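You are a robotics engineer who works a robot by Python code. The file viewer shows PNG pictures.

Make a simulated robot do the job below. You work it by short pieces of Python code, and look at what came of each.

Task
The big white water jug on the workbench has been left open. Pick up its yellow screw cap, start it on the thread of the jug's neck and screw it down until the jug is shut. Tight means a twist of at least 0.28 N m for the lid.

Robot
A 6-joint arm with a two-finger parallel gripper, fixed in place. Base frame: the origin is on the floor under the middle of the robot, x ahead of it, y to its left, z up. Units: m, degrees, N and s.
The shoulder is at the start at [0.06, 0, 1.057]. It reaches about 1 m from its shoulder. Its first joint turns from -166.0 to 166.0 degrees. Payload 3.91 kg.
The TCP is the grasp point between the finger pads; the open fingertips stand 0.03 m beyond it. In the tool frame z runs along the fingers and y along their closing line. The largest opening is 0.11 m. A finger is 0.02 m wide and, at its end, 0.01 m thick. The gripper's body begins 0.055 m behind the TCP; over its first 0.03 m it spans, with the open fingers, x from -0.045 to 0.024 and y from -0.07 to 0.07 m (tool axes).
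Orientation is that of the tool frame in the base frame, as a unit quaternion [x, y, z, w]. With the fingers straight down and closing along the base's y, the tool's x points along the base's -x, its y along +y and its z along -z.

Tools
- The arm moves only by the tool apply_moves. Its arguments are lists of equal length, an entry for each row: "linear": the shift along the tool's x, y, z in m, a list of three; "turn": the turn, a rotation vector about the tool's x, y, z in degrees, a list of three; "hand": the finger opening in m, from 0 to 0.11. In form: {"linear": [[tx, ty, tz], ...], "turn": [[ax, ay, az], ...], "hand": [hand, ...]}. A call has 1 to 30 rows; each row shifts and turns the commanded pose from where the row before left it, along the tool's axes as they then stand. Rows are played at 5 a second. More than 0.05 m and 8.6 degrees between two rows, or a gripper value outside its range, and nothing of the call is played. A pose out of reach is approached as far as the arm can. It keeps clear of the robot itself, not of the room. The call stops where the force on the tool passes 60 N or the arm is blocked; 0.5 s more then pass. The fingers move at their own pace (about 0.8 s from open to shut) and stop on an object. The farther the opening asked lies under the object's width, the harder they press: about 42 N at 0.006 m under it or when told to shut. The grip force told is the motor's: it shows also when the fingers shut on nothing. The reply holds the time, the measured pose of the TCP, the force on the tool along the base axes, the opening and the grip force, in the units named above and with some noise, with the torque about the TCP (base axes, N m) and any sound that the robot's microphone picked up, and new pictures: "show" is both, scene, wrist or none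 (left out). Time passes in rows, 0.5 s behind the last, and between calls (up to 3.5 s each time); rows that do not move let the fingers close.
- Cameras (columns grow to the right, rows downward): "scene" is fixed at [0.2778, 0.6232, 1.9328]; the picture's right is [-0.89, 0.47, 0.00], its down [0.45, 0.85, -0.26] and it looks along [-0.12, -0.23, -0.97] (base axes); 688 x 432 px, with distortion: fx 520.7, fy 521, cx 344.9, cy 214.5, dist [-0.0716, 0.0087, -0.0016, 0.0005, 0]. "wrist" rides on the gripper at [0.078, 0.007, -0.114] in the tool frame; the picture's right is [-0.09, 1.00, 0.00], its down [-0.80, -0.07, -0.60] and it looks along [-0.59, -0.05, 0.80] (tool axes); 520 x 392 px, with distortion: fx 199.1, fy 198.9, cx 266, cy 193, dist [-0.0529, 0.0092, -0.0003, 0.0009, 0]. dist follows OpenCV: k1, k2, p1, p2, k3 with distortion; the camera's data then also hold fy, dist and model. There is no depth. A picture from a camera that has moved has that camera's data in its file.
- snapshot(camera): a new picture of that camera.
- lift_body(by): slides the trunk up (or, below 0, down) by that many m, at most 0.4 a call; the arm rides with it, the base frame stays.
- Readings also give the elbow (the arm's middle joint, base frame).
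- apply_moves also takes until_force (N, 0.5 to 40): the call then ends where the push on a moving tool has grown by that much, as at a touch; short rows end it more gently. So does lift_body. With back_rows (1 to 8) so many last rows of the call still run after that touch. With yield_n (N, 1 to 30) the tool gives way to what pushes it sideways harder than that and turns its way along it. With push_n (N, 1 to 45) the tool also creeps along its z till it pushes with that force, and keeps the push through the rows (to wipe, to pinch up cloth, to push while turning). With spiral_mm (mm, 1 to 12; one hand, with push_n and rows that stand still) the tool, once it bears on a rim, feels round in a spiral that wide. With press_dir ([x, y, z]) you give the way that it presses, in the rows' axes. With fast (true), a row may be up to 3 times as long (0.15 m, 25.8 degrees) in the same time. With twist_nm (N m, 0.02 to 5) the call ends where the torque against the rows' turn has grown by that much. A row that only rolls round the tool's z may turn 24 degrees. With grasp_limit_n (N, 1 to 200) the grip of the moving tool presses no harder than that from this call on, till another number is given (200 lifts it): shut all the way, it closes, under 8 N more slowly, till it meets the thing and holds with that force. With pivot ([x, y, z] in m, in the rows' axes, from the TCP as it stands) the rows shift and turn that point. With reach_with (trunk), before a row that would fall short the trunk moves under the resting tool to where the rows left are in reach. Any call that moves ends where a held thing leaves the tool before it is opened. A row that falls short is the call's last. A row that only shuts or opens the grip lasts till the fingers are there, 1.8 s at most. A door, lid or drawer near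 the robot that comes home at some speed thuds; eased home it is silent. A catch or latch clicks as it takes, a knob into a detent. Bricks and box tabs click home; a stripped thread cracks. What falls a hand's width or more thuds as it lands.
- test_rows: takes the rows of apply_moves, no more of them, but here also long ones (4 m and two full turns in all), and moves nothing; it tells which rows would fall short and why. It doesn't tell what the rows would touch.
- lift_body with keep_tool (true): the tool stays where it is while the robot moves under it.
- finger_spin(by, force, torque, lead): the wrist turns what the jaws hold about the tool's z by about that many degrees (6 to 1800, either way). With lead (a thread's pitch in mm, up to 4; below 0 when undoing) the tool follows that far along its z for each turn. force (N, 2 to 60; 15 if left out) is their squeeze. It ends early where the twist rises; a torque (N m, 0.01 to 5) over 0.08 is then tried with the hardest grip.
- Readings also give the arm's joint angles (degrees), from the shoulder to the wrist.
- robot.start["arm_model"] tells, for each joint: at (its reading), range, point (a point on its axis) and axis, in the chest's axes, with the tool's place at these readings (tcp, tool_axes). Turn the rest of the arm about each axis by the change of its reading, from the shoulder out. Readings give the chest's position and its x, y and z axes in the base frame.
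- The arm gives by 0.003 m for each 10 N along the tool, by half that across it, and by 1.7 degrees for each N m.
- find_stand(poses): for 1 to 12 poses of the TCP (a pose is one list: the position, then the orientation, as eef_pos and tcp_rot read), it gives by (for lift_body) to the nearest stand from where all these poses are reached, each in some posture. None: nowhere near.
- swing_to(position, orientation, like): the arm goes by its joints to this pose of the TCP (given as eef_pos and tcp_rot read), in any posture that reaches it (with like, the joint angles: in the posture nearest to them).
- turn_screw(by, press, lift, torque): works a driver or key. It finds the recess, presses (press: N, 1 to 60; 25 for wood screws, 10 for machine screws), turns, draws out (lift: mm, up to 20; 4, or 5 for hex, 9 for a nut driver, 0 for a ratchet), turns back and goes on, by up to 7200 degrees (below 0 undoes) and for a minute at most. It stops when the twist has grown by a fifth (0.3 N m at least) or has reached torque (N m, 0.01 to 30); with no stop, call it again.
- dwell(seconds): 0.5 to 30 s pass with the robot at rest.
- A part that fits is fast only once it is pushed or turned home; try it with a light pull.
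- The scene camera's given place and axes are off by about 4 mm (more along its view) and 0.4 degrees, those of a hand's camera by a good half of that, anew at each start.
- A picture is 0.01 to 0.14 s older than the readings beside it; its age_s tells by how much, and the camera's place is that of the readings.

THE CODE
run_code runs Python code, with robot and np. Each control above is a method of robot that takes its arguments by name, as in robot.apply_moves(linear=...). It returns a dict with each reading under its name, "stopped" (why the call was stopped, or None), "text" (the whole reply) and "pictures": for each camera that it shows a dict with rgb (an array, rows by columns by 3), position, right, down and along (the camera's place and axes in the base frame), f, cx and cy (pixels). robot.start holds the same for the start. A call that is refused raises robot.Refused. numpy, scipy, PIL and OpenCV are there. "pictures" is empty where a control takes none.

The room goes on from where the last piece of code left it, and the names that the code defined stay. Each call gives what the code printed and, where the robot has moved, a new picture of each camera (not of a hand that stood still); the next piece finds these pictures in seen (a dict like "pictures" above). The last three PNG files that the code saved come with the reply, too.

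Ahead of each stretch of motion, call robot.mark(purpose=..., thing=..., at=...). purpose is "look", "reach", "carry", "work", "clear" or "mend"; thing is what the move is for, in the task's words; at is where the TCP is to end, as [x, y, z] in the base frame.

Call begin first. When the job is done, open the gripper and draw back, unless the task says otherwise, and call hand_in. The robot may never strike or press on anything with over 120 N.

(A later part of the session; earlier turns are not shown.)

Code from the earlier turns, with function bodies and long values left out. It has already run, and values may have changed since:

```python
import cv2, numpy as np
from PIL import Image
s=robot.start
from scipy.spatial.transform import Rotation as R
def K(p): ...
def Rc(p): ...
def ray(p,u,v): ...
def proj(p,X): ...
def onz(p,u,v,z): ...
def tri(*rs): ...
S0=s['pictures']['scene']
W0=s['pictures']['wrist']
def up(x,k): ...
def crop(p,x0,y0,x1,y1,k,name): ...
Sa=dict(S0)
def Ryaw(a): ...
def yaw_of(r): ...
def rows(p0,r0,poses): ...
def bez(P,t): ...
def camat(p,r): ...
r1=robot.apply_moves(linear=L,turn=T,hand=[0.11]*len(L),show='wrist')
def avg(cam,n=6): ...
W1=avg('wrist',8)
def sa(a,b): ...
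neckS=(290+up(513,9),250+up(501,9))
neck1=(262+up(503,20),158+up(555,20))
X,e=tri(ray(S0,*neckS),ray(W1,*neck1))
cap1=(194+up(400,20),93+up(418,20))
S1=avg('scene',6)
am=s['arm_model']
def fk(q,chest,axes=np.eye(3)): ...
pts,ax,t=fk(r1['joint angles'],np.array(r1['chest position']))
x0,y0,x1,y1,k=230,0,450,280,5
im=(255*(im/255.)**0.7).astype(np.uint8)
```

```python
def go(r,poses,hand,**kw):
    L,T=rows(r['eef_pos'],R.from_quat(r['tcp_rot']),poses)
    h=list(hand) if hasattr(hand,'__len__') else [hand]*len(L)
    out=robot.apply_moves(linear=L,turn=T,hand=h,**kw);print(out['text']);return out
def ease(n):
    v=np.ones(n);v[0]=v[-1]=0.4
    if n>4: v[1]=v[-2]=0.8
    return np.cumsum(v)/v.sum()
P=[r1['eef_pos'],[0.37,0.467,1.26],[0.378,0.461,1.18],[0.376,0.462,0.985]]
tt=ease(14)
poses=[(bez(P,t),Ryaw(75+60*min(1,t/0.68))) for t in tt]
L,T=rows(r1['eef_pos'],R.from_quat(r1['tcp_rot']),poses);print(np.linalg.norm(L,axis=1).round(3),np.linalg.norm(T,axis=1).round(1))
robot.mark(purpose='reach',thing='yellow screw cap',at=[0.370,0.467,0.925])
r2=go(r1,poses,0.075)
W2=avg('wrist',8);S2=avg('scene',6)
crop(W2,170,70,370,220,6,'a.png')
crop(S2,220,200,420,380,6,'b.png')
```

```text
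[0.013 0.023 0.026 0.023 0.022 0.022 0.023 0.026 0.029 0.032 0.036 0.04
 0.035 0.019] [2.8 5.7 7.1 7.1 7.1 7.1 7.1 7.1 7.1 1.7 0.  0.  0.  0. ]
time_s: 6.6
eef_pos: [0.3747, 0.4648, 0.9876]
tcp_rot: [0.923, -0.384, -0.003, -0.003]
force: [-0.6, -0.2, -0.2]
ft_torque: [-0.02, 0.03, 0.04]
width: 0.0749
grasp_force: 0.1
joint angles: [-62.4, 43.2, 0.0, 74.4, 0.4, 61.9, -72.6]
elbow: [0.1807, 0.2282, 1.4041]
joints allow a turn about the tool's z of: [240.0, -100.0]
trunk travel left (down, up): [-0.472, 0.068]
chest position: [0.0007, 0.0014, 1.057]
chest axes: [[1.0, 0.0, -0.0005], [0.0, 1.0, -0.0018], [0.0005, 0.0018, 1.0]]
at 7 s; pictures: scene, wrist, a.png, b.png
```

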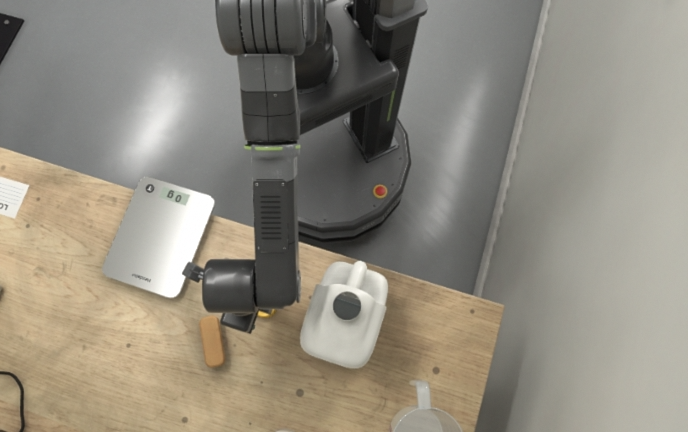

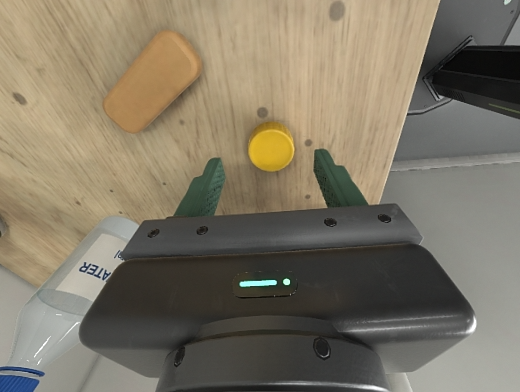

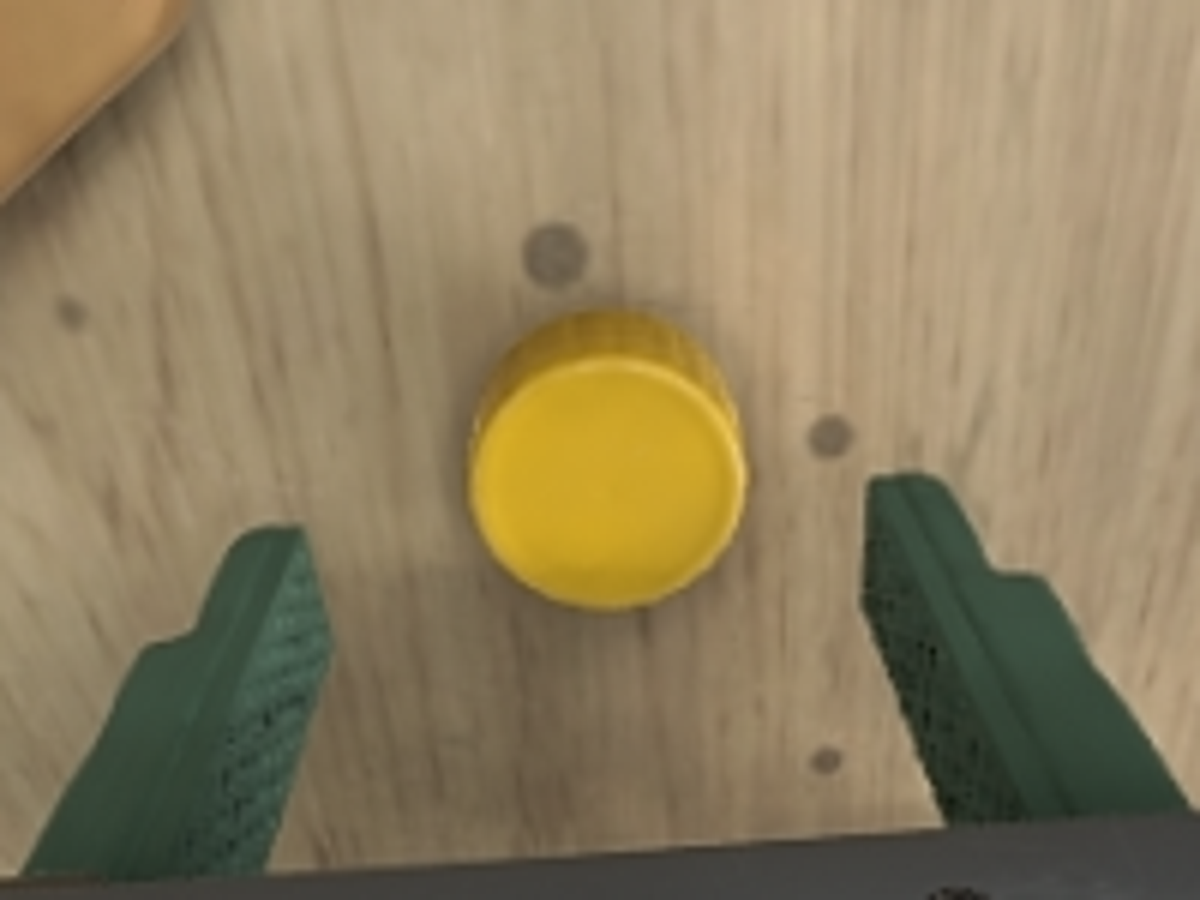

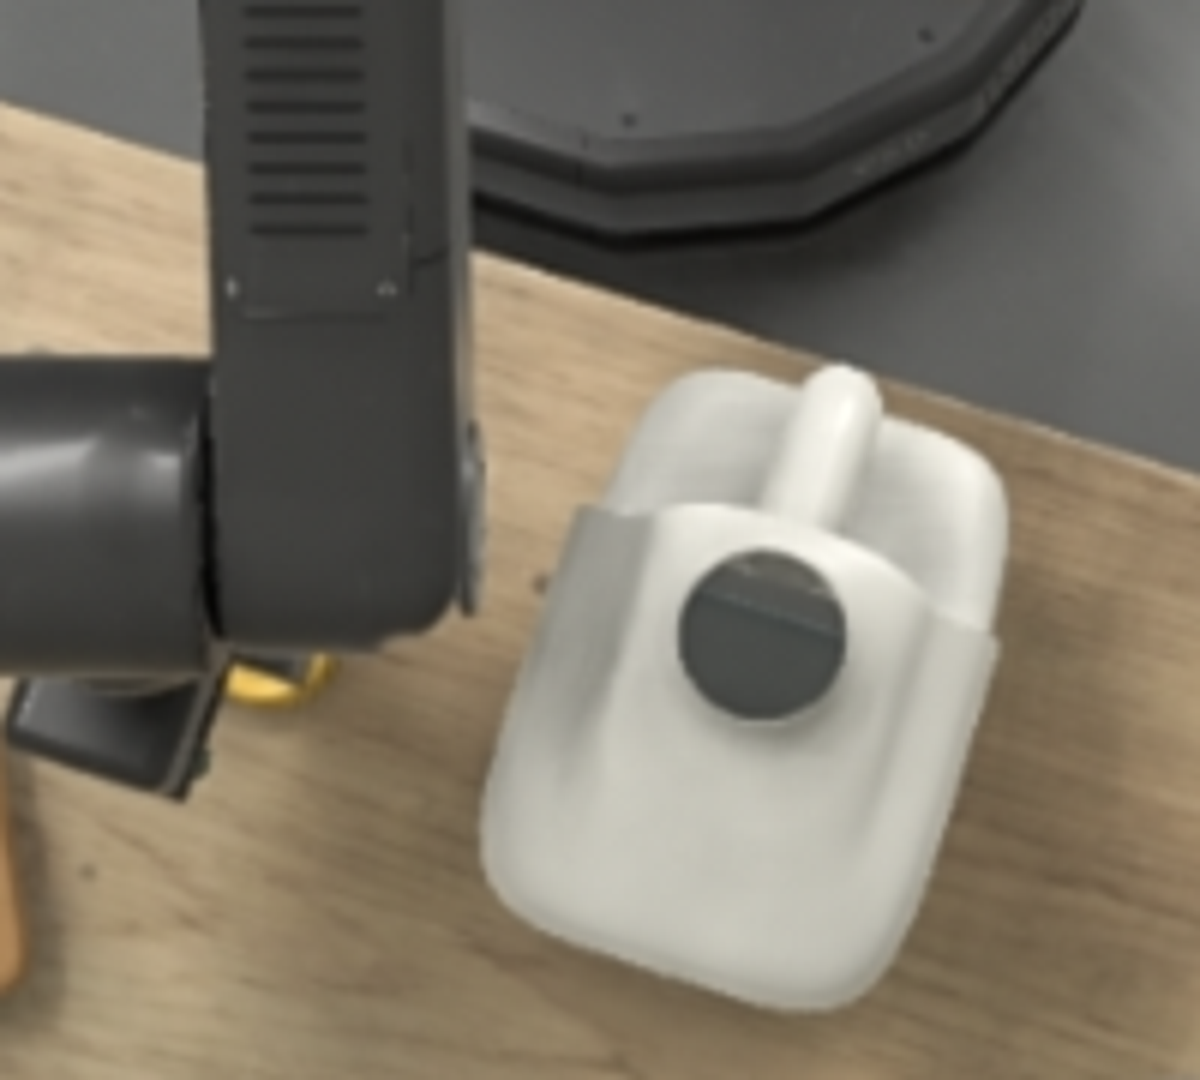

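```python
from scipy.optimize import least_squares
def blob(p,u,v,rad):
    g=p['rgb'].astype(float).mean(2)
    for it in range(4):
        R_=int(np.ceil(rad+3));x0=int(round(u))-R_;y0=int(round(v))-R_
        if x0<0 or y0<0 or x0+2*R_>=g.shape[1] or y0+2*R_>=g.shape[0]: return None
        w=g[y0:y0+2*R_+1,x0:x0+2*R_+1];yy,xx=np.mgrid[y0:y0+2*R_+1,x0:x0+2*R_+1]
        d=np.hypot(xx-u,yy-v);bg=np.median(w[(d>rad+1.5)&(d<=rad+3)]);m=d<=rad+1.5
        dep=bg-w[m].min();ww=np.clip(bg-w-0.35*dep,0,0.4*dep)*m
        if ww.sum()<=0: return None
        u=(ww*xx).sum()/ww.sum();v=(ww*yy).sum()/ww.sum()
    return u,v,dep
kn={'ka':(*sa(325,339),.0045),'kb':(*sa(174,439),.006),'kc':(*sa(479,976),.0075),'k1':(435.6,370,.007),'k2':(471.7,311,.004),'kd':(226,261,.007),'ke':(*sa(87,692),.0025),'kf':(*sa(250,914),.0025)}
cams={'S':Sa,'W0':W0,'W1':W1,'W2':W2}
obs=[]
for n,(u,v,rad) in kn.items():
    X=onz(Sa,u,v,0.887)
    for cn,p in cams.items():
        Y=X+(0 if cn=='S' else np.array([-0.005,0.002,0]))
        uv=proj(p,Y)[0];rp=rad*p['f']/np.dot(Y-p['position'],p['along'])
        if rp<0 or abs(uv).max()>1000: continue
        b=blob(p,*uv,rp)
        if b: print(n,cn,uv.round(1),np.round(b,1))
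cap2=(170+up(608,6),70+up(482,6))
print('cap',tri(ray(W1,*cap1),ray(W2,*cap2)))
print('ka',tri(ray(W1,194+up(570,20),93+up(62,20)),ray(W2,170+up(829,6),70+up(436,6))))
print('kb',tri(ray(W1,194+up(160,20),93+up(308,20)),ray(W2,170+up(555,6),70+up(254,6))))
crop(W2,236,108,306,180,14,'a.png')
```

```text
ka S [273.8 286.1] [273.8 286.1  52.8]
ka W0 [298.4 196.5] [298.6 197.7  40.3]
ka W1 [221.6  95.6] [222.   95.7  51.7]
ka W2 [304.  137.7] [308.  142.5  51. ]
kb S [248.6 302.7] [248.9 303.2  55.7]
kb W0 [300.1 209. ] [300.6 210.   19. ]
kb W1 [201.2 107.7] [202.  108.1  51.2]
kb W2 [258.7 106.9] [262.  112.9  46. ]
kc S [299.4 392.2] [299.4 392.4  48. ]
kc W0 [355.2 202.5] [354.  203.   14.3]
kc W1 [239.9 172.9] [239.9 172.5  47.5]
kc W2 [183.7 220.4] [191.6 214.7  15.2]
k1 S [435.6 370. ] [435.6 370.   46.7]
k1 W0 [399.8 133.4] [398.9 135.1  43.7]
k1 W1 [330.6 171.4] [334.5 169.3  69. ]
k1 W2 [272.2 293.8] [269.  296.3  30. ]
k2 S [471.7 311. ] [471.7 311.   51. ]
k2 W0 [388.3  89.7] [387.1  92.   44.7]
k2 W1 [371.5 138.3] [372.1 137.3  43. ]
k2 W2 [329.9 299.2] [329.3 301.6   1. ]
kd S [226. 261.] [225.7 260.4  45.5]
kd W0 [273.8 211.7] [273.8 212.1  16.3]
kd W1 [176.8  65.4] [177.   65.1  47.7]
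ke S [234.1 344.9] [234.  344.9  30. ]
ke W0 [315.7 219.7] [318.  218.    1.7]
ke W1 [193.1 138.8] [192.5 139.1  16. ]
ke W2 [177.8 116.1] [172.7 108.2  19.3]
kf S [261.3 381.9] [261.3 381.9  36. ]
kf W0 [339.1 214.9] [338.8 213.    3.5]
kf W1 [214.5 164.3] [214.8 165.1  19.5]
kf W2 [160.9 178.5] [163.9 183.5  45. ]
cap (array([0.36554109, 0.46592359, 0.91634289]), [np.float64(9.249045224045086e-05), np.float64(9.2490452240262e-05)])
ka (array([0.334468  , 0.4402059 , 0.89623218]), [np.float64(6.776982668192092e-05), np.float64(6.776982668194612e-05)])
kb (array([0.3927281 , 0.44712144, 0.89710021]), [np.float64(0.0001333774281543329), np.float64(0.00013337742815442737)])
at 7 s; pictures: a.png
```

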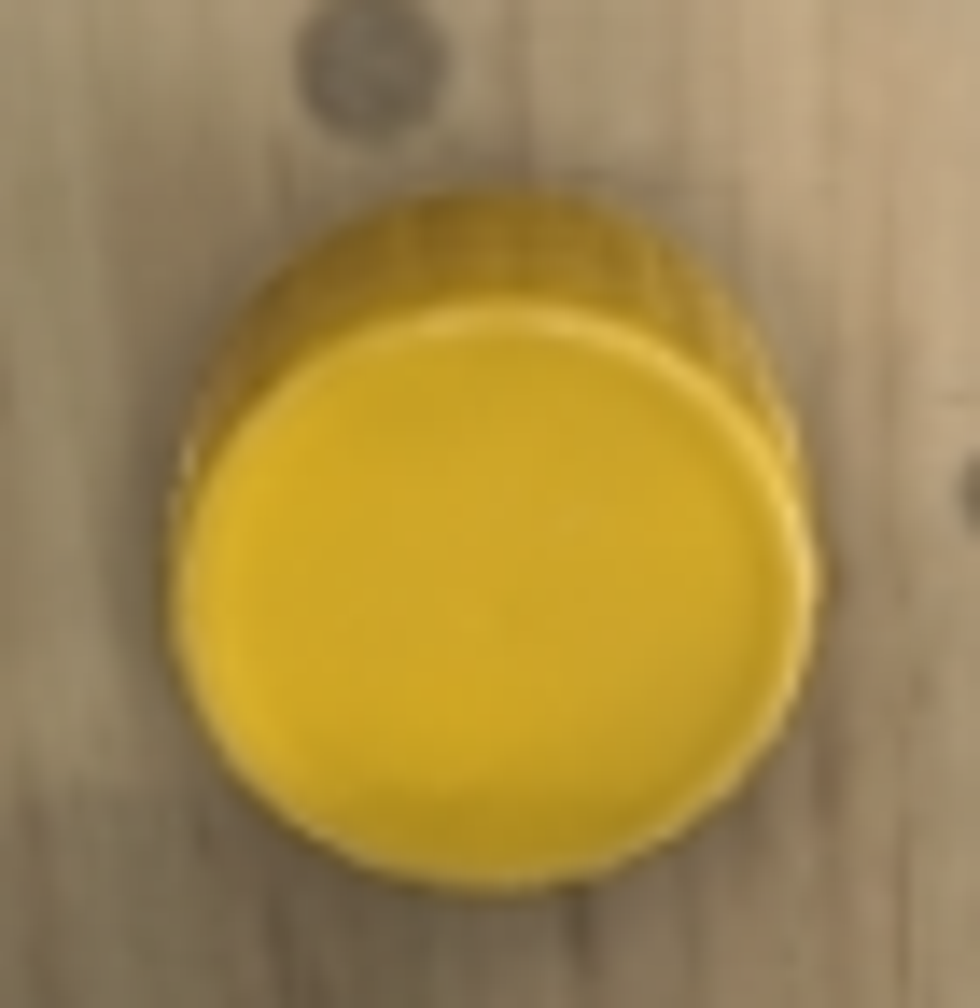

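```python
obs=[('ka','S',273.8,286.1),('ka','W0',298.6,197.7),('ka','W1',222.0,95.7),('ka','W2',308.0,142.5),
('kb','S',248.7,303.0),('kb','W1',201.8,108.1),('kb','W2',262.1,112.1),('kc','S',299.4,392.4),('kc','W1',240.3,172.5),
('k1','S',435.6,370.0),('k1','W0',398.9,135.1),('k1','W1',331.0,170.6),('k2','S',471.7,311),('k2','W0',387.1,92.0),('k2','W1',372.1,137.3),
('kd','S',225.7,260.4),('kd','W1',177.0,65.1),('kd','W2',337,11),('ke','S',234,344.9),('ke','W1',192.5,139.1),('ke','W2',*blob(W2,181.3,121.8,2.5)[:2]),
('kf','S',261.3,381.9),('kf','W1',214.8,165.1),('kf','W2',163.9,183.5),
('cap','S',*sa(266,447)),('cap','W1',*cap1),('cap','W2',236+up(497,14),108+up(606,14)),('neck','S',*neckS),('neck','W1',neck1[0],neck1[1]+0.4)]
def adj(p,x):
    d=dict(p);M=Rc(p);d['position']=np.array(p['position'])+M@x[:3];M=M@R.from_rotvec(x[3:6]).as_matrix()
    d['right'],d['down'],d['along']=M.T;return d
WT=camat([0,0,0],R.identity())
tips=[((.01,-.0375,.03),(302,527)),((-.01,-.0375,.03),(332,650)),((.01,.0375,.03),(868,480)),((-.01,.0375,.03),(864,600))]
for X,(a,b) in tips: print(proj(WT,X).round(1),170+up(a,6),70+up(b,6),onz(WT,170+up(a,6),70+up(b,6),0.03).round(4))
def BA():
    names=sorted({o[0] for o in obs})
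    x0=np.r_[np.zeros(12),0.897,np.zeros(6*len(cams)),np.concatenate([tri(*[ray(cams[c],u,v) for m,c,u,v in obs if m==n])[0] for n in names])]
    nc=13+6*len(cams)
    def cs(x): return {c:(adj(p,x[:6]) if c=='S' else adj(adj(p,x[6:12]),x[13+6*i:19+6*i])) for i,(c,p) in enumerate(cams.items())}
    def f(x):
        C=cs(x);Pn=dict(zip(names,x[nc:].reshape(-1,3)));r=[]
        for n,c,u,v in obs: r+=list((proj(C[c],Pn[n])[0]-(u,v))/0.3)
        r+=list(x[:12]/np.r_[.003,.003,.006,[.005]*3,[.002]*3,[.003]*3])
        r+=list(x[13:nc]/np.tile([.0003]*3+[.001]*3,len(cams)))
        r+=[(Pn[n][2]-x[12])/.0002 for n in names if n[0]=='k']
        return np.array(r)
    o=least_squares(f,x0,x_scale=0.001);sd=np.sqrt(np.diag(np.linalg.inv(o.jac.T@o.jac)))
    print('cost',o.cost,'S',o.x[:6].round(4),'W',o.x[6:12].round(4),'table',o.x[12],sd[12])
    print((o.fun[:2*len(obs)]*.3).round(1))
    for n,X,e in zip(names,o.x[nc:].reshape(-1,3),sd[nc:].reshape(-1,3)):
        if n[0]!='k': print(n,X.round(4),e.round(4))
    return o.x,cs(o.x)
xb,C=BA()
W2c=C['W2']
for z in (0.914,0.916,0.918):
    l=onz(W2c,236+up(170,14),108+up(600,14),z);r_=onz(W2c,236+up(822,14),108+up(585,14),z);f_=onz(W2c,236+up(495,14),108+up(893,14),z);n_=onz(W2c,236+up(500,14),108+up(298,14),z)
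    print(z,np.linalg.norm(l-r_),np.linalg.norm(f_-n_),(f_+n_)/2,n_)
print(onz(W2c,236+up(505,14),108+up(187,14),xb[12]))
```

```text
[[219.7 156.3]] 219.91666666666666 157.41666666666669 [ 0.009  -0.0375  0.03  ]
[[224.9 177.4]] 224.91666666666666 177.91666666666669 [-0.0105 -0.0376  0.03  ]
[[314.  148.5]] 314.25 149.58333333333331 [0.0091 0.0378 0.03  ]
[[312.8 170.6]] 313.58333333333337 169.58333333333331 [-0.009   0.0381  0.03  ]
cost 17.84158841164506 S [ 0.0016 -0.0008  0.0092  0.0029  0.0022 -0.0045] W [-0.0005 -0.0007 -0.0017 -0.0004 -0.0003  0.001 ] table 0.8966764863854209 0.002205261352778344
[-0.   0.1 -0.   0.  -0.2  0.1  0.1  0.1 -0.1  0.1 -0.4  0.   0.1  0.2
 -0.  -0.2  0.   0.3 -0.1 -0.1 -0.1 -0.1  0.1  0.3 -0.  -0.1 -0.  -0.1
 -0.1  0.2  0.3 -0.2 -0.2 -0.2 -0.2  0.   0.   0.   1.  -0.2 -0.2 -0.3
 -0.   0.2  0.2 -0.7 -0.1  0.1 -0.   0.2 -0.   0.3  0.2 -0.1  0.  -0.
 -0.   0. ]
cap [0.3659 0.4656 0.9167] [0.0008 0.0008 0.0023]
neck [0.237  0.5592 1.1523] [0.0008 0.0009 0.0024]
0.914 0.04749329533031317 0.04712931885921954 [0.36465405 0.46730301 0.914     ] [0.37982542 0.44927184 0.914     ]
0.916 0.04698890223699623 0.046628791305593456 [0.36528984 0.46661389 0.916     ] [0.38030008 0.44877422 0.916     ]
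0.918 0.04648450914367925 0.046128263751967415 [0.36592562 0.46592478 0.918     ] [0.38077474 0.44827661 0.918     ]
[0.38078842 0.44708979 0.89667649]
at 7 s; pictures: none, as the robot has not moved
```

```python
def integ(p,r,L,T):
    p=np.array(p,float)
    for l,t in zip(L,T): p=p+r.apply(l);r=r*R.from_rotvec(t,degrees=True)
    return p,r
cp,cr=integ([0.235,0.47,1.28],Ryaw(75),L,T)
print('cmd',cp.round(4),cr.apply([0,0,1]).round(4))
print('meas',r2['eef_pos'],R.from_quat(r2['tcp_rot']).apply([0,0,1]).round(4))
def tcp_of(p):
    M=Rc(p)@np.linalg.inv(Rc(WT));r=R.from_matrix(M);return np.array(p['position'])-r.apply(WT['position']),r
for p in (r1['pictures']['wrist'],W1,W2,seen['wrist'],avg('wrist',3)):
    a,b=tcp_of(p);print(a.round(4),b.apply([0,0,1]).round(4))
```

```text
cmd [0.3741 0.4662 0.9856] [ 0.0011  0.0084 -1.    ]
meas [0.3747, 0.4648, 0.9876] [-0.0032  0.0078 -1.    ]
[0.2345 0.468  1.2794] [-0.0014 -0.0062 -1.    ]
[0.2345 0.468  1.2794] [-0.0014 -0.0062 -1.    ]
[0.3726 0.4631 0.9866] [-0.0036  0.0074 -1.    ]
[0.3726 0.4631 0.9866] [-0.0036  0.0074 -1.    ]
[0.3726 0.4631 0.9866] [-0.0036  0.0074 -1.    ]
at 7 s; pictures: none, as the robot has not moved
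```

```python
def now():
    p,r=tcp_of(robot.snapshot(camera='wrist')['pictures']['wrist']);return {'eef_pos':p,'tcp_rot':r.as_quat()}
def slerp(a,b,t): return a*R.from_rotvec((a.inv()*b).as_rotvec()*t)
def show():
    n=now();print('cam tcp',n['eef_pos'].round(4),R.from_quat(n['tcp_rot']).apply([0,0,1]).round(4),round(yaw_of(n),1));return n
n=now();ra=R.from_quat(n['tcp_rot'])
P=[n['eef_pos'],[0.3655,0.4662,0.965],[0.3655,0.4662,0.9305]]
robot.mark(purpose='reach',thing='yellow screw cap',at=P[-1])
r3=go(n,[(bez(P,t),slerp(ra,Ryaw(135),min(1,t*1.5))) for t in ease(5)],0.066)
n=show()
W3=avg('wrist',8);S3=avg('scene',4)
def overlay(p,cam,circles,box,k,name):
    x0,y0,x1,y1=box
    im=cv2.resize(p['rgb'][y0:y1,x0:x1],None,fx=k,fy=k,interpolation=cv2.INTER_CUBIC)
    a=np.linspace(0,2*np.pi,48,endpoint=False)
    for c,rad,col in circles:
        for u in proj(cam,np.array(c)+rad*np.c_[np.cos(a),np.sin(a),0*a]):
            cv2.circle(im,(int((u[0]-x0+.5)*k),int((u[1]-y0+.5)*k)),2,col,-1)
    Image.fromarray(im).save(name)
h=n['eef_pos'][2]
overlay(W3,WT,[((0,0,h-0.9163),0.0235,(255,0,0)),((0,0,h-0.8967),0.024,(0,0,255))],(200,115,340,215),8,'a.png')
crop(S3,220,200,420,380,5,'b.png')
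```

```text
time_s: 8.1
eef_pos: [0.368, 0.467, 0.9306]
tcp_rot: [0.923, -0.384, 0.002, -0.001]
force: [0.1, 0.2, 0.4]
ft_torque: [-0.04, 0.05, 0.03]
width: 0.066
grasp_force: 0.1
joint angles: [-63.3, 47.9, 0.0, 76.9, -0.2, 54.9, -71.4]
elbow: [0.1883, 0.2561, 1.3808]
joints allow a turn about the tool's z of: [240.0, -100.0]
trunk travel left (down, up): [-0.472, 0.068]
chest position: [0.0007, 0.0015, 1.057]
chest axes: [[1.0, 0.0, -0.0005], [0.0, 1.0, -0.0018], [0.0005, 0.0018, 1.0]]
cam tcp [0.3659 0.4654 0.9292] [ 0.0024  0.0031 -1.    ] 134.9
at 8 s; pictures: scene, wrist, a.png, b.png
```

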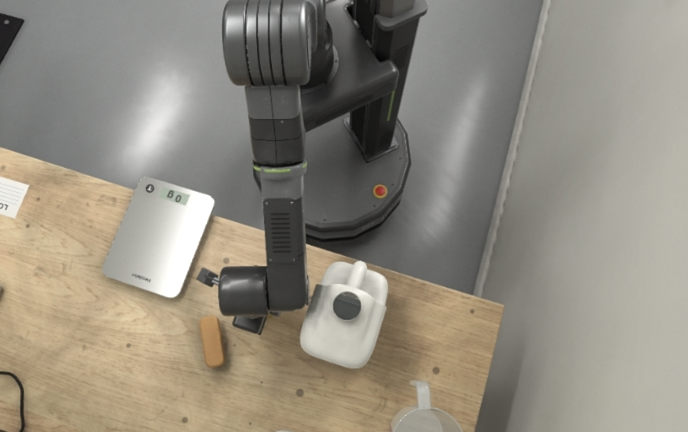

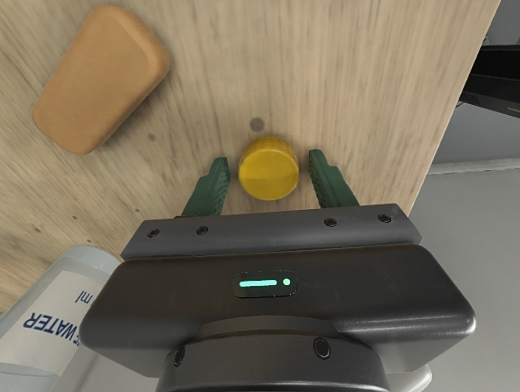

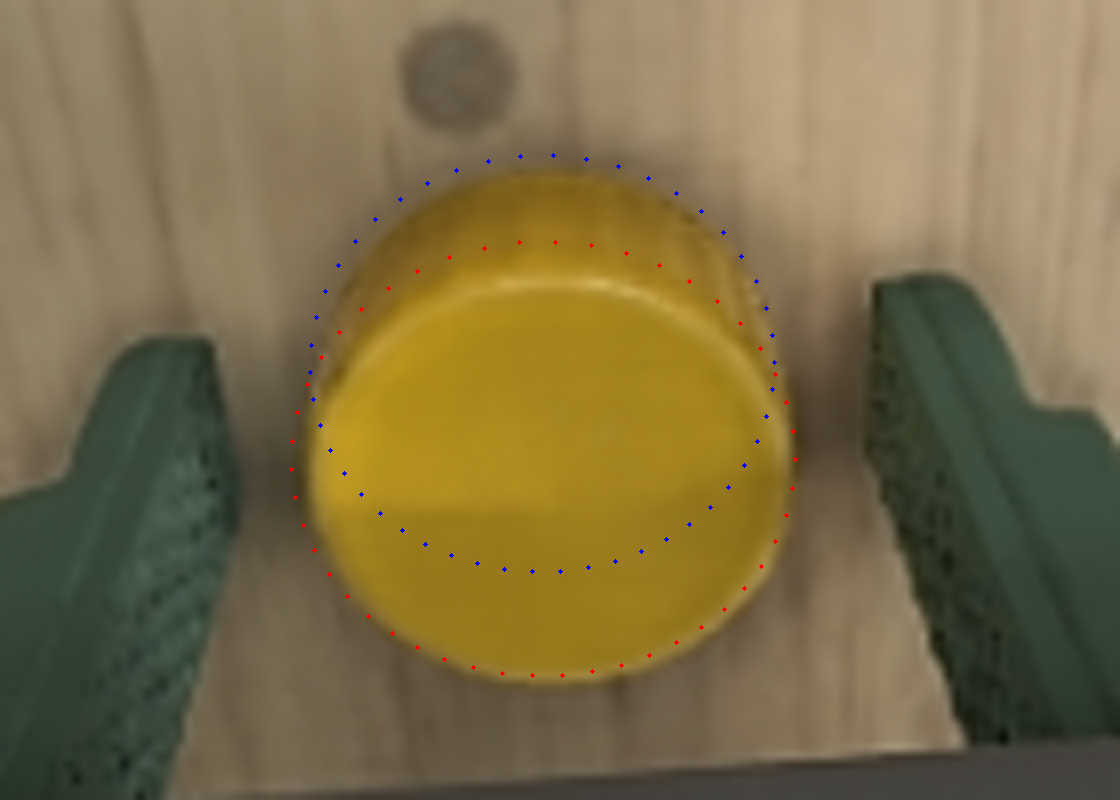

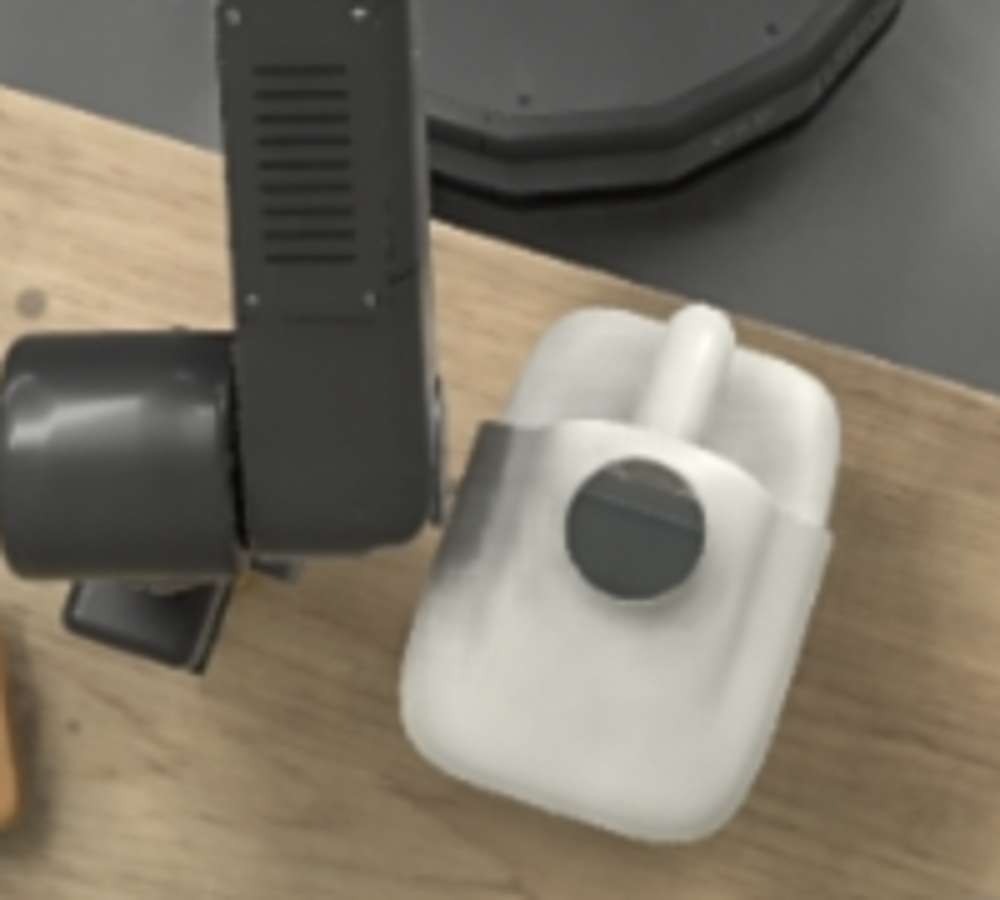

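```python
r4=robot.apply_moves(linear=[[-0.001,0.0004,0.0],[0,0,0],[0,0,0]],turn=[[0,0,0]]*3,hand=[0.056,0.0,0.0]);print(r4['text'])
n=show()
W4=avg('wrist',8)
h=n['eef_pos'][2]
overlay(W4,WT,[((0,0,h-0.9163),0.0228,(255,0,0)),((0,0,h-0.8967),0.0232,(0,0,255))],(200,115,340,215),8,'a.png')
```

```text
time_s: 9.3
eef_pos: [0.3666, 0.4687, 0.9309]
tcp_rot: [0.923, -0.384, 0.001, 0.0]
force: [-0.3, 0.3, -0.3]
mean force: [-0.39, -0.44, 0.06]
ft_torque: [0.01, 0.0, -0.01]
width: 0.0465
grasp_force: 42.2
joint angles: [-63.5, 47.9, 0.0, 76.7, -0.2, 55.2, -71.2]
elbow: [0.1864, 0.2519, 1.382]
joints allow a turn about the tool's z of: [240.0, -100.0]
trunk travel left (down, up): [-0.472, 0.068]
chest position: [0.0007, 0.0015, 1.057]
chest axes: [[1.0, 0.0, -0.0005], [0.0, 1.0, -0.0018], [0.0005, 0.0018, 1.0]]
cam tcp [0.3665 0.4659 0.9299] [ 2.3e-03 -1.0e-04 -1.0e+00] 134.9
at 9 s; pictures: scene, wrist, a.png
```

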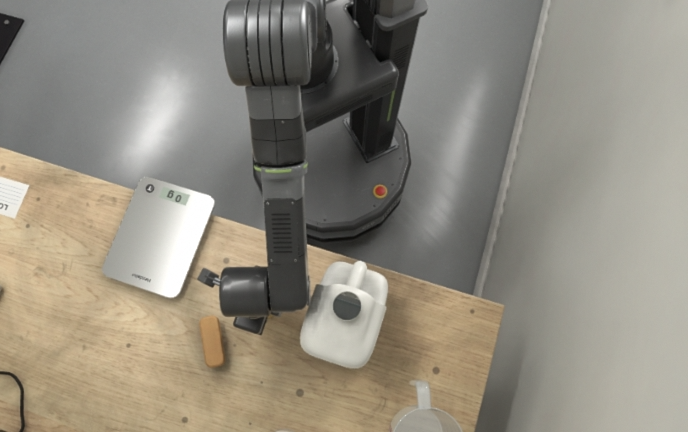

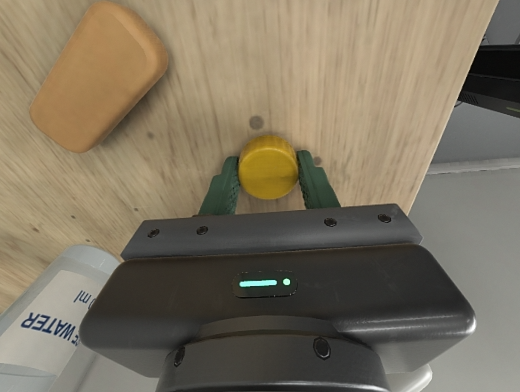

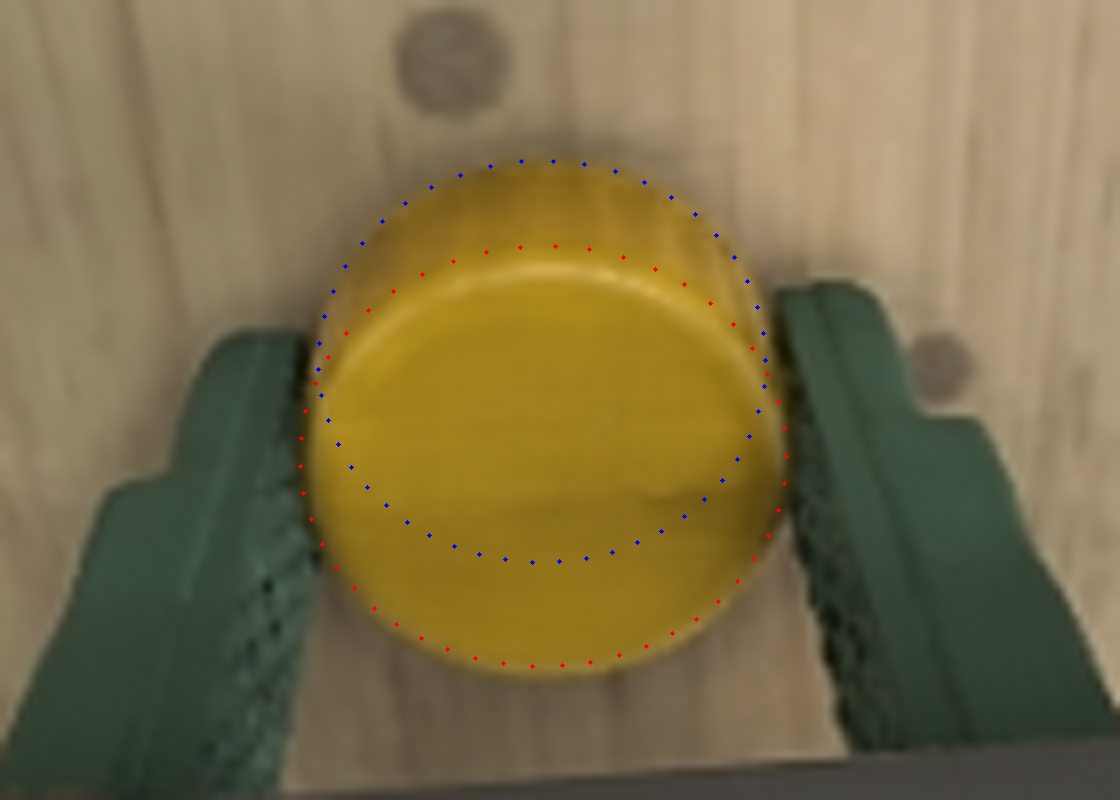

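```python
n=now();ra=R.from_quat(n['tcp_rot'])
P=[n['eef_pos'],[0.372,0.461,1.10],[0.372,0.461,1.27],[0.29,0.522,1.27],[0.2405,0.5565,1.24]]
tf=np.linspace(0,1,400);B=np.array([bez(P,t) for t in tf]);sl=np.r_[0,np.cumsum(np.linalg.norm(np.diff(B,axis=0),axis=1))];sl/=sl[-1]
poses=[(bez(P,np.interp(t,sl,tf)),Ryaw(135+107*max(0,(t-0.03)/0.97))) for t in ease(16)]
for q,_ in poses: print(q.round(3),np.hypot(q[0]-0.237,q[1]-0.559).round(3))
robot.mark(purpose='carry',thing='yellow screw cap',at=[0.237,0.559,1.18])
r5=go(n,poses,0.0)
n=show()
W5=avg('wrist',8)
crop(W5,210,85,330,205,9,'a.png')
overlay(W5,W5,[((0.237,0.5592,1.152),0.0207,(255,0,0))],(210,85,330,205),9,'b.png')
```

```text
[0.367 0.466 0.942] 0.16
[0.368 0.465 0.965] 0.161
[0.368 0.464 0.995] 0.162
[0.368 0.464 1.025] 0.162
[0.368 0.465 1.054] 0.161
[0.366 0.465 1.084] 0.16
[0.364 0.467 1.113] 0.157
[0.36  0.47  1.142] 0.152
[0.354 0.474 1.171] 0.145
[0.345 0.481 1.199] 0.134
[0.332 0.49  1.223] 0.118
[0.314 0.503 1.243] 0.095
[0.292 0.52  1.252] 0.067
[0.268 0.537 1.251] 0.038
[0.249 0.55  1.245] 0.015
[0.24  0.556 1.24 ] 0.004
time_s: 13.5
eef_pos: [0.2397, 0.5596, 1.2394]
tcp_rot: [0.857, 0.516, 0.002, 0.0]
force: [1.2, -0.1, -0.3]
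ft_torque: [0.0, 0.0, 0.01]
width: 0.0465
grasp_force: 41.6
joint angles: [-78.5, 36.9, 0.0, 42.9, -0.1, 99.9, -163.6]
elbow: [0.1013, 0.2164, 1.4324]
joints allow a turn about the tool's z of: [330.0, 0.0]
trunk travel left (down, up): [-0.472, 0.068]
chest position: [0.0002, 0.0016, 1.057]
chest axes: [[1.0, 0.0, 0.0], [0.0, 1.0, -0.0019], [0.0, 0.0019, 1.0]]
cam tcp [0.2406 0.5594 1.2385] [ 0.0032  0.0017 -1.    ] -117.8
at 14 s; pictures: scene, wrist, a.png, b.png
```

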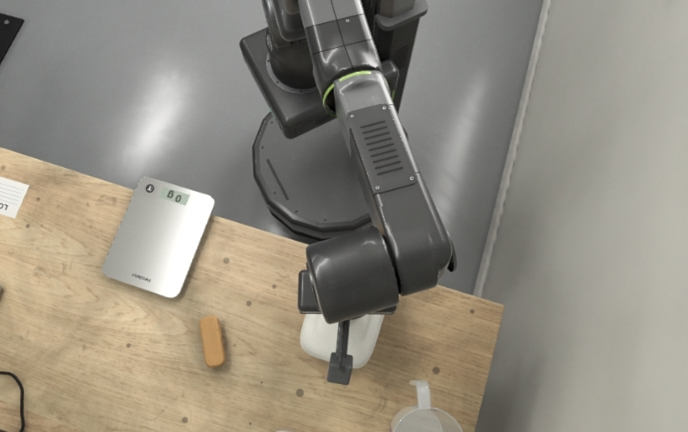

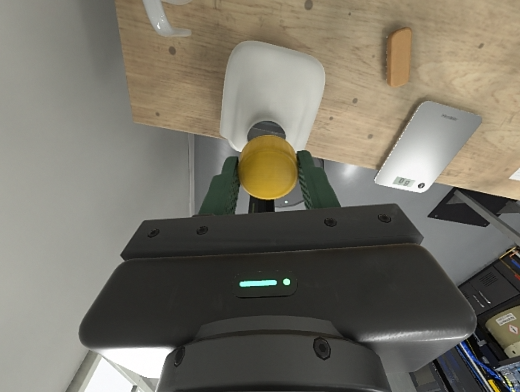

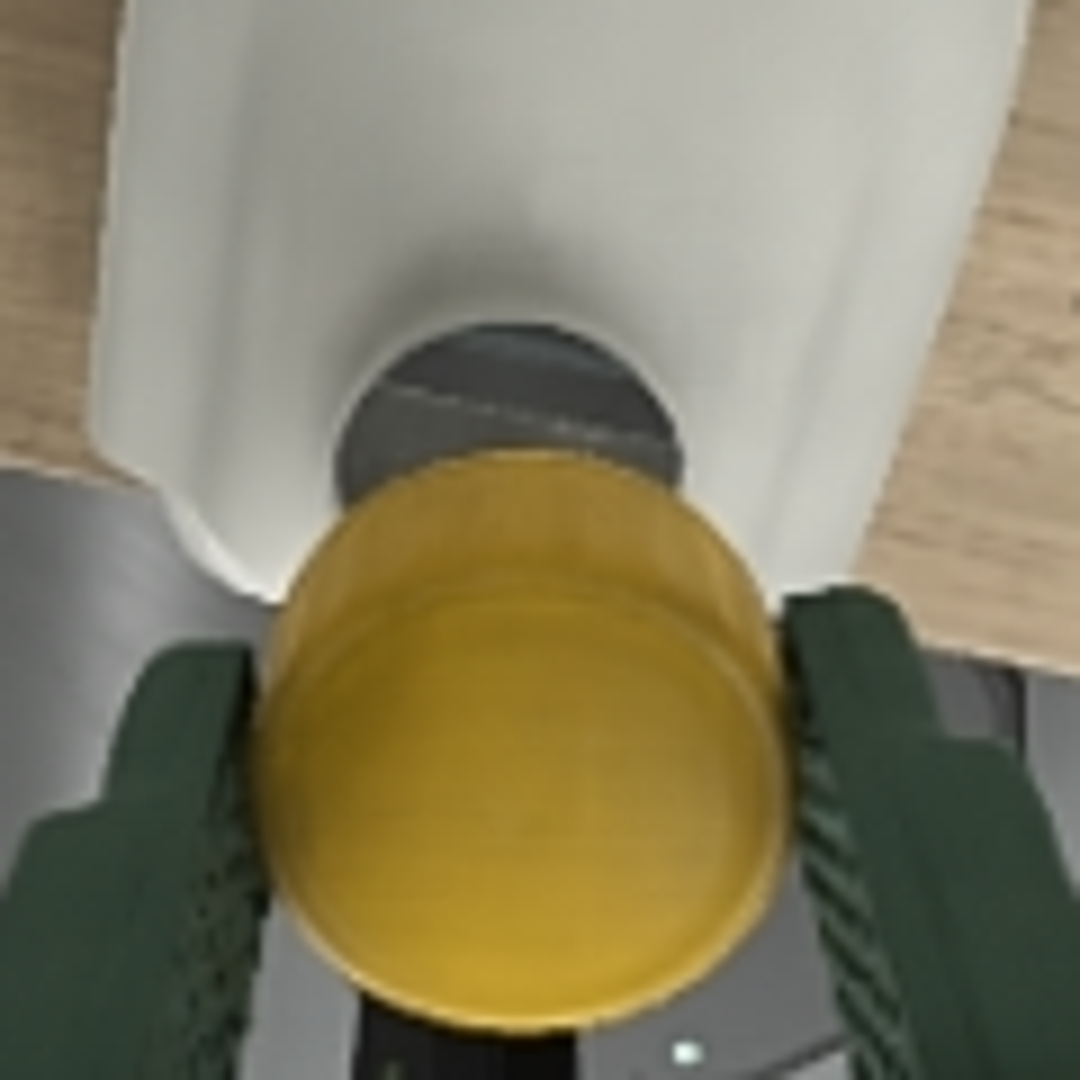

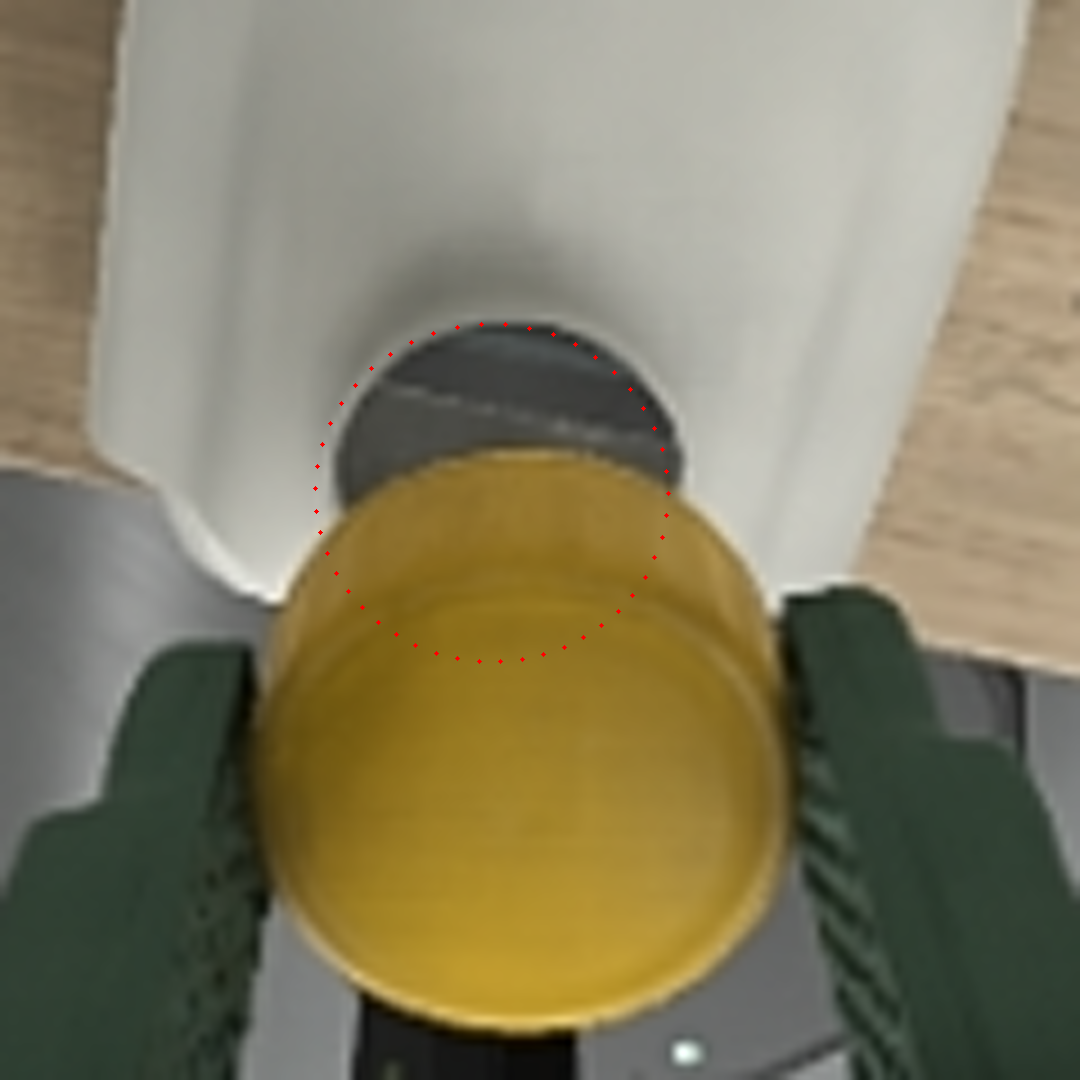

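```python
from scipy.ndimage import map_coordinates
cams['W5']=W5;cams['W4']=W4
names=sorted({o[0] for o in obs});Pn=dict(zip(names,xb[-3*len(names):].reshape(-1,3)))
obs=[o for o in obs if o[1] not in('W4','W5')]
for cn,ks in (('W5',['ka','kb','k1','k2','kd','ke']),('W4',['ka','kb','ke','kf'])):
  for k_ in ks:
    p=cams[cn];uv=proj(p,Pn[k_])[0];rp=kn[k_][2]*p['f']/np.dot(Pn[k_]-p['position'],p['along'])
    b=blob(p,*uv,rp)
    print(cn,k_,uv.round(1),np.round(b,1))
    if b and not(cn=='W4' and k_=='ka'): obs.append((k_,cn,b[0],b[1]))
xb,C=BA()
def edges(p,c,rad,angs,sign=1,span=0.005):
    g=p['rgb'].astype(float).mean(2);out=[]
    for a in np.radians(angs):
        rr=np.linspace(rad-span,rad+span,81);uv=proj(p,np.array(c)+rr[:,None]*np.array([np.cos(a),np.sin(a),0]))
        v=map_coordinates(g,[uv[:,1],uv[:,0]],order=3);d=sign*np.gradient(v);out.append(uv[np.argmax(d)])
    return np.array(out)
E={'S':edges(C['S'],(0.237,0.5592,1.152),0.0207,np.arange(0,360,15)),
   'W1':edges(W1,(0.237,0.5592,1.152),0.0207,np.arange(175,365,10)),
   'W5':edges(W5,(0.239,0.5585,1.152),0.0207,np.arange(-20,150,8),span=0.003)}
def fitrim(C):
    def f(x):
        return np.concatenate([[ (np.linalg.norm(onz(C[c],*u,x[2])[:2]-x[:2])-x[3]) for u in E[c]] for c in C if c in E])
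    o=least_squares(f,[0.238,0.559,1.152,0.0207],x_scale=0.001);print(o.x.round(4),np.sqrt(np.mean(o.fun**2)));return o.x
xr=fitrim(C);fitrim({'W1':C['W1'],'W5':C['W5']});xu=fitrim({'W1':W1,'W5':W5})
overlay(W5,C['W5'],[(xr[:3],xr[3],(255,0,0))],(210,85,330,205),9,'b.png')
overlay(W1,C['W1'],[(xr[:3],xr[3],(255,0,0))],(262,158,312,208),16,'a.png')
WTc=adj(WT,xb[6:12])
for cam in (WT,WTc):
    pts_=[onz(cam,210+up(a,9),85+up(b,9),0.0332) for a,b in [(530,449),(400,478),(300,565),(660,480),(745,562)]]
    o=least_squares(lambda x:[np.linalg.norm(q[:2]-x)-0.0234 for q in pts_],[0,0]);print('cap bottom in tool',o.x.round(4),o.fun.round(4))
```

```text
W5 ka [330.4 118.3] [330.7 118.   52.7]
W5 kb [354.2 100.9] [354.6 100.2  45. ]
W5 k1 [170.9  49.9] [171.9  50.3  41.3]
W5 k2 [156.1 113.7] [157.1 113.8  42.3]
W5 kd [369.3 136.9] [369.9 135.8  46.3]
W5 ke [373.1  56.3] [373.   55.8  34. ]
W4 ka [316.7 161.7] [301.6 169.4  27.8]
W4 kb [256.1 122.9] [255.8 122.8  46.3]
W4 ke [148.9 134.7] [149.9 135.   32.3]
W4 kf [134.8 209.6] [135.8 209.1  47.3]
cost 24.931107174302085 S [ 0.0014 -0.0006  0.0102  0.0024  0.0018 -0.0057] W [-0.001   0.0002 -0.0014 -0.0001 -0.0001  0.0008] table 0.8968675778467631 0.002075613850879951
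[ 0.   0.1  0.2 -0.  -0.2  0.1  0.2  0.  -0.2  0.1 -0.4  0.1 -0.   0.
 -0.1 -0.1  0.1  0.3 -0.1 -0.1 -0.1 -0.1  0.   0.1  0.  -0.1 -0.  -0.1
 -0.2  0.   0.3 -0.2 -0.1 -0.1 -0.3 -0.1  0.   0.   1.  -0.1 -0.1 -0.3
 -0.1  0.2  0.2 -0.7 -0.1  0.  -0.   0.2 -0.   0.4  0.2 -0.1  0.  -0.
 -0.   0.   0.1 -0.1  0.   0.1 -0.1 -0.1 -0.1 -0.  -0.2  0.5  0.2 -0.
  0.1  0.2  0.   0.  -0.   0.1]
cap [0.3664 0.4662 0.9171] [0.0006 0.0006 0.0022]
neck [0.2376 0.5595 1.1529] [0.0006 0.0008 0.0023]
[0.2378 0.5594 1.1523 0.0206] 0.00043163452902298283
[0.2378 0.5594 1.1519 0.0204] 0.0005098697494895862
[0.2379 0.5591 1.1517 0.0203] 0.0009846872282704177
cap bottom in tool [0.0001 0.0004] [-0.0002 -0.0001  0.0002  0.0002  0.    ]
cap bottom in tool [ 0.0004 -0.0005] [-0.0002 -0.0001  0.0002  0.0002  0.0001]
at 14 s; pictures: b.png, a.png
```

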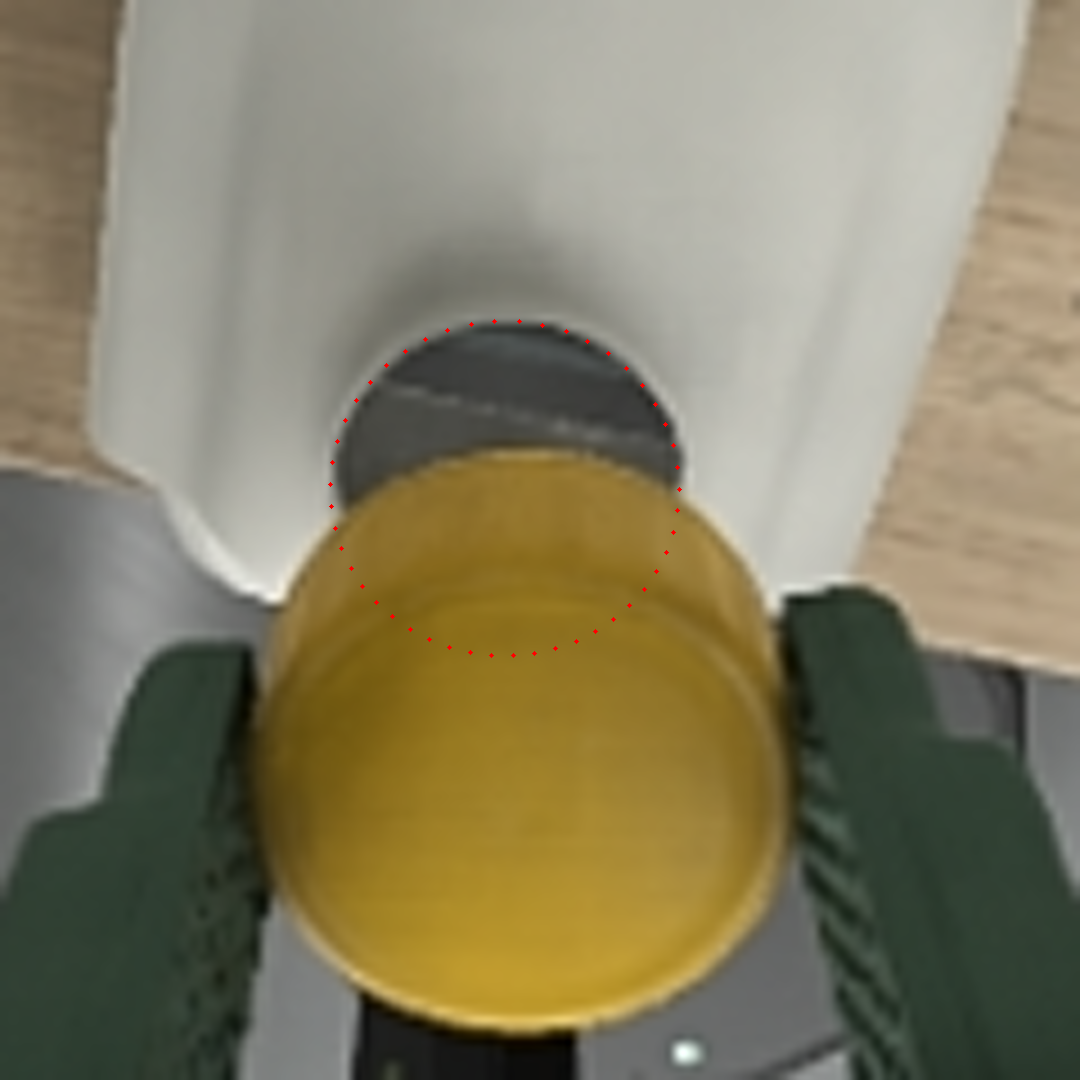

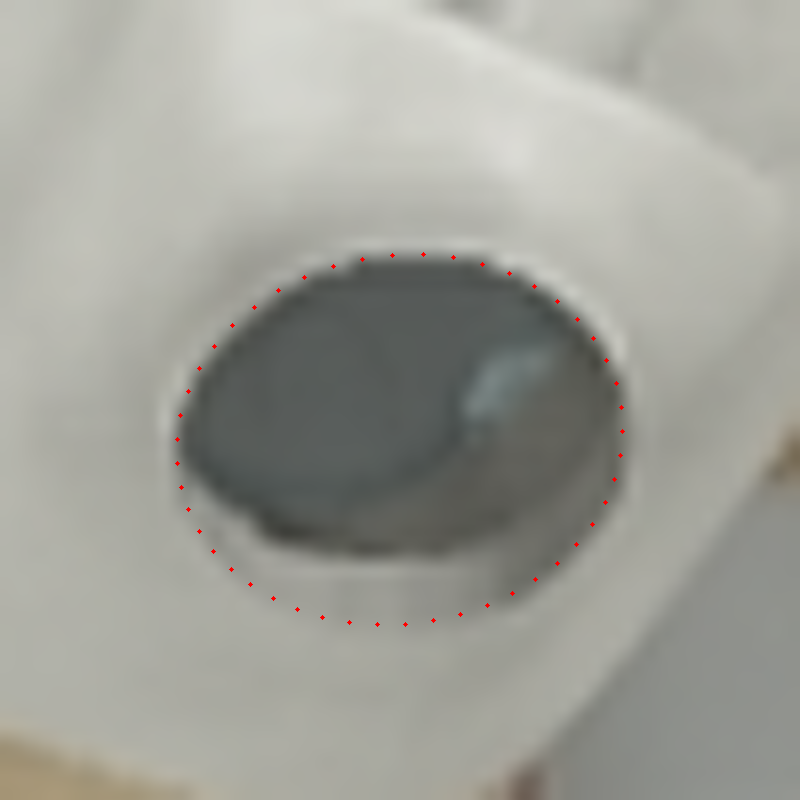

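```python
o=least_squares(lambda x:[np.linalg.norm(onz(W5,*u,1.1518)[:2]-x[:2])-x[2] for u in E['W5']],[0.238,0.559,0.0205]);print(o.x)
n=now();ra=R.from_quat(n['tcp_rot'])
P=[n['eef_pos'],[0.2385,0.5590,1.22],[0.2385,0.5590,1.192]]
r6=go(n,[(bez(P,t),slerp(ra,Ryaw(242),min(1,t*1.5))) for t in ease(5)],0.0)
n=show()
W6=avg('wrist',8)
crop(W6,210,85,330,205,9,'a.png')
overlay(W6,W6,[((*o.x[:2],1.1518),o.x[2],(255,0,0))],(210,85,330,205),9,'b.png')
```

```text
[0.23894502 0.55839213 0.02059551]
time_s: 14.9
eef_pos: [0.2384, 0.5583, 1.192]
tcp_rot: [0.857, 0.516, 0.002, 0.0]
force: [-0.5, -0.4, 0.1]
ft_torque: [-0.02, 0.02, 0.03]
width: 0.0465
grasp_force: 42.4
joint angles: [-78.7, 36.7, 0.0, 50.6, -0.1, 92.5, -163.4]
elbow: [0.1011, 0.2108, 1.4338]
joints allow a turn about the tool's z of: [330.0, 0.0]
trunk travel left (down, up): [-0.472, 0.068]
chest position: [0.0002, 0.0016, 1.057]
chest axes: [[1.0, 0.0, 0.0], [0.0, 1.0, -0.0019], [0.0, 0.0019, 1.0]]
cam tcp [0.2383 0.5573 1.1924] [ 2.6e-03  4.0e-04 -1.0e+00] -117.9
at 15 s; pictures: scene, wrist, a.png, b.png
```

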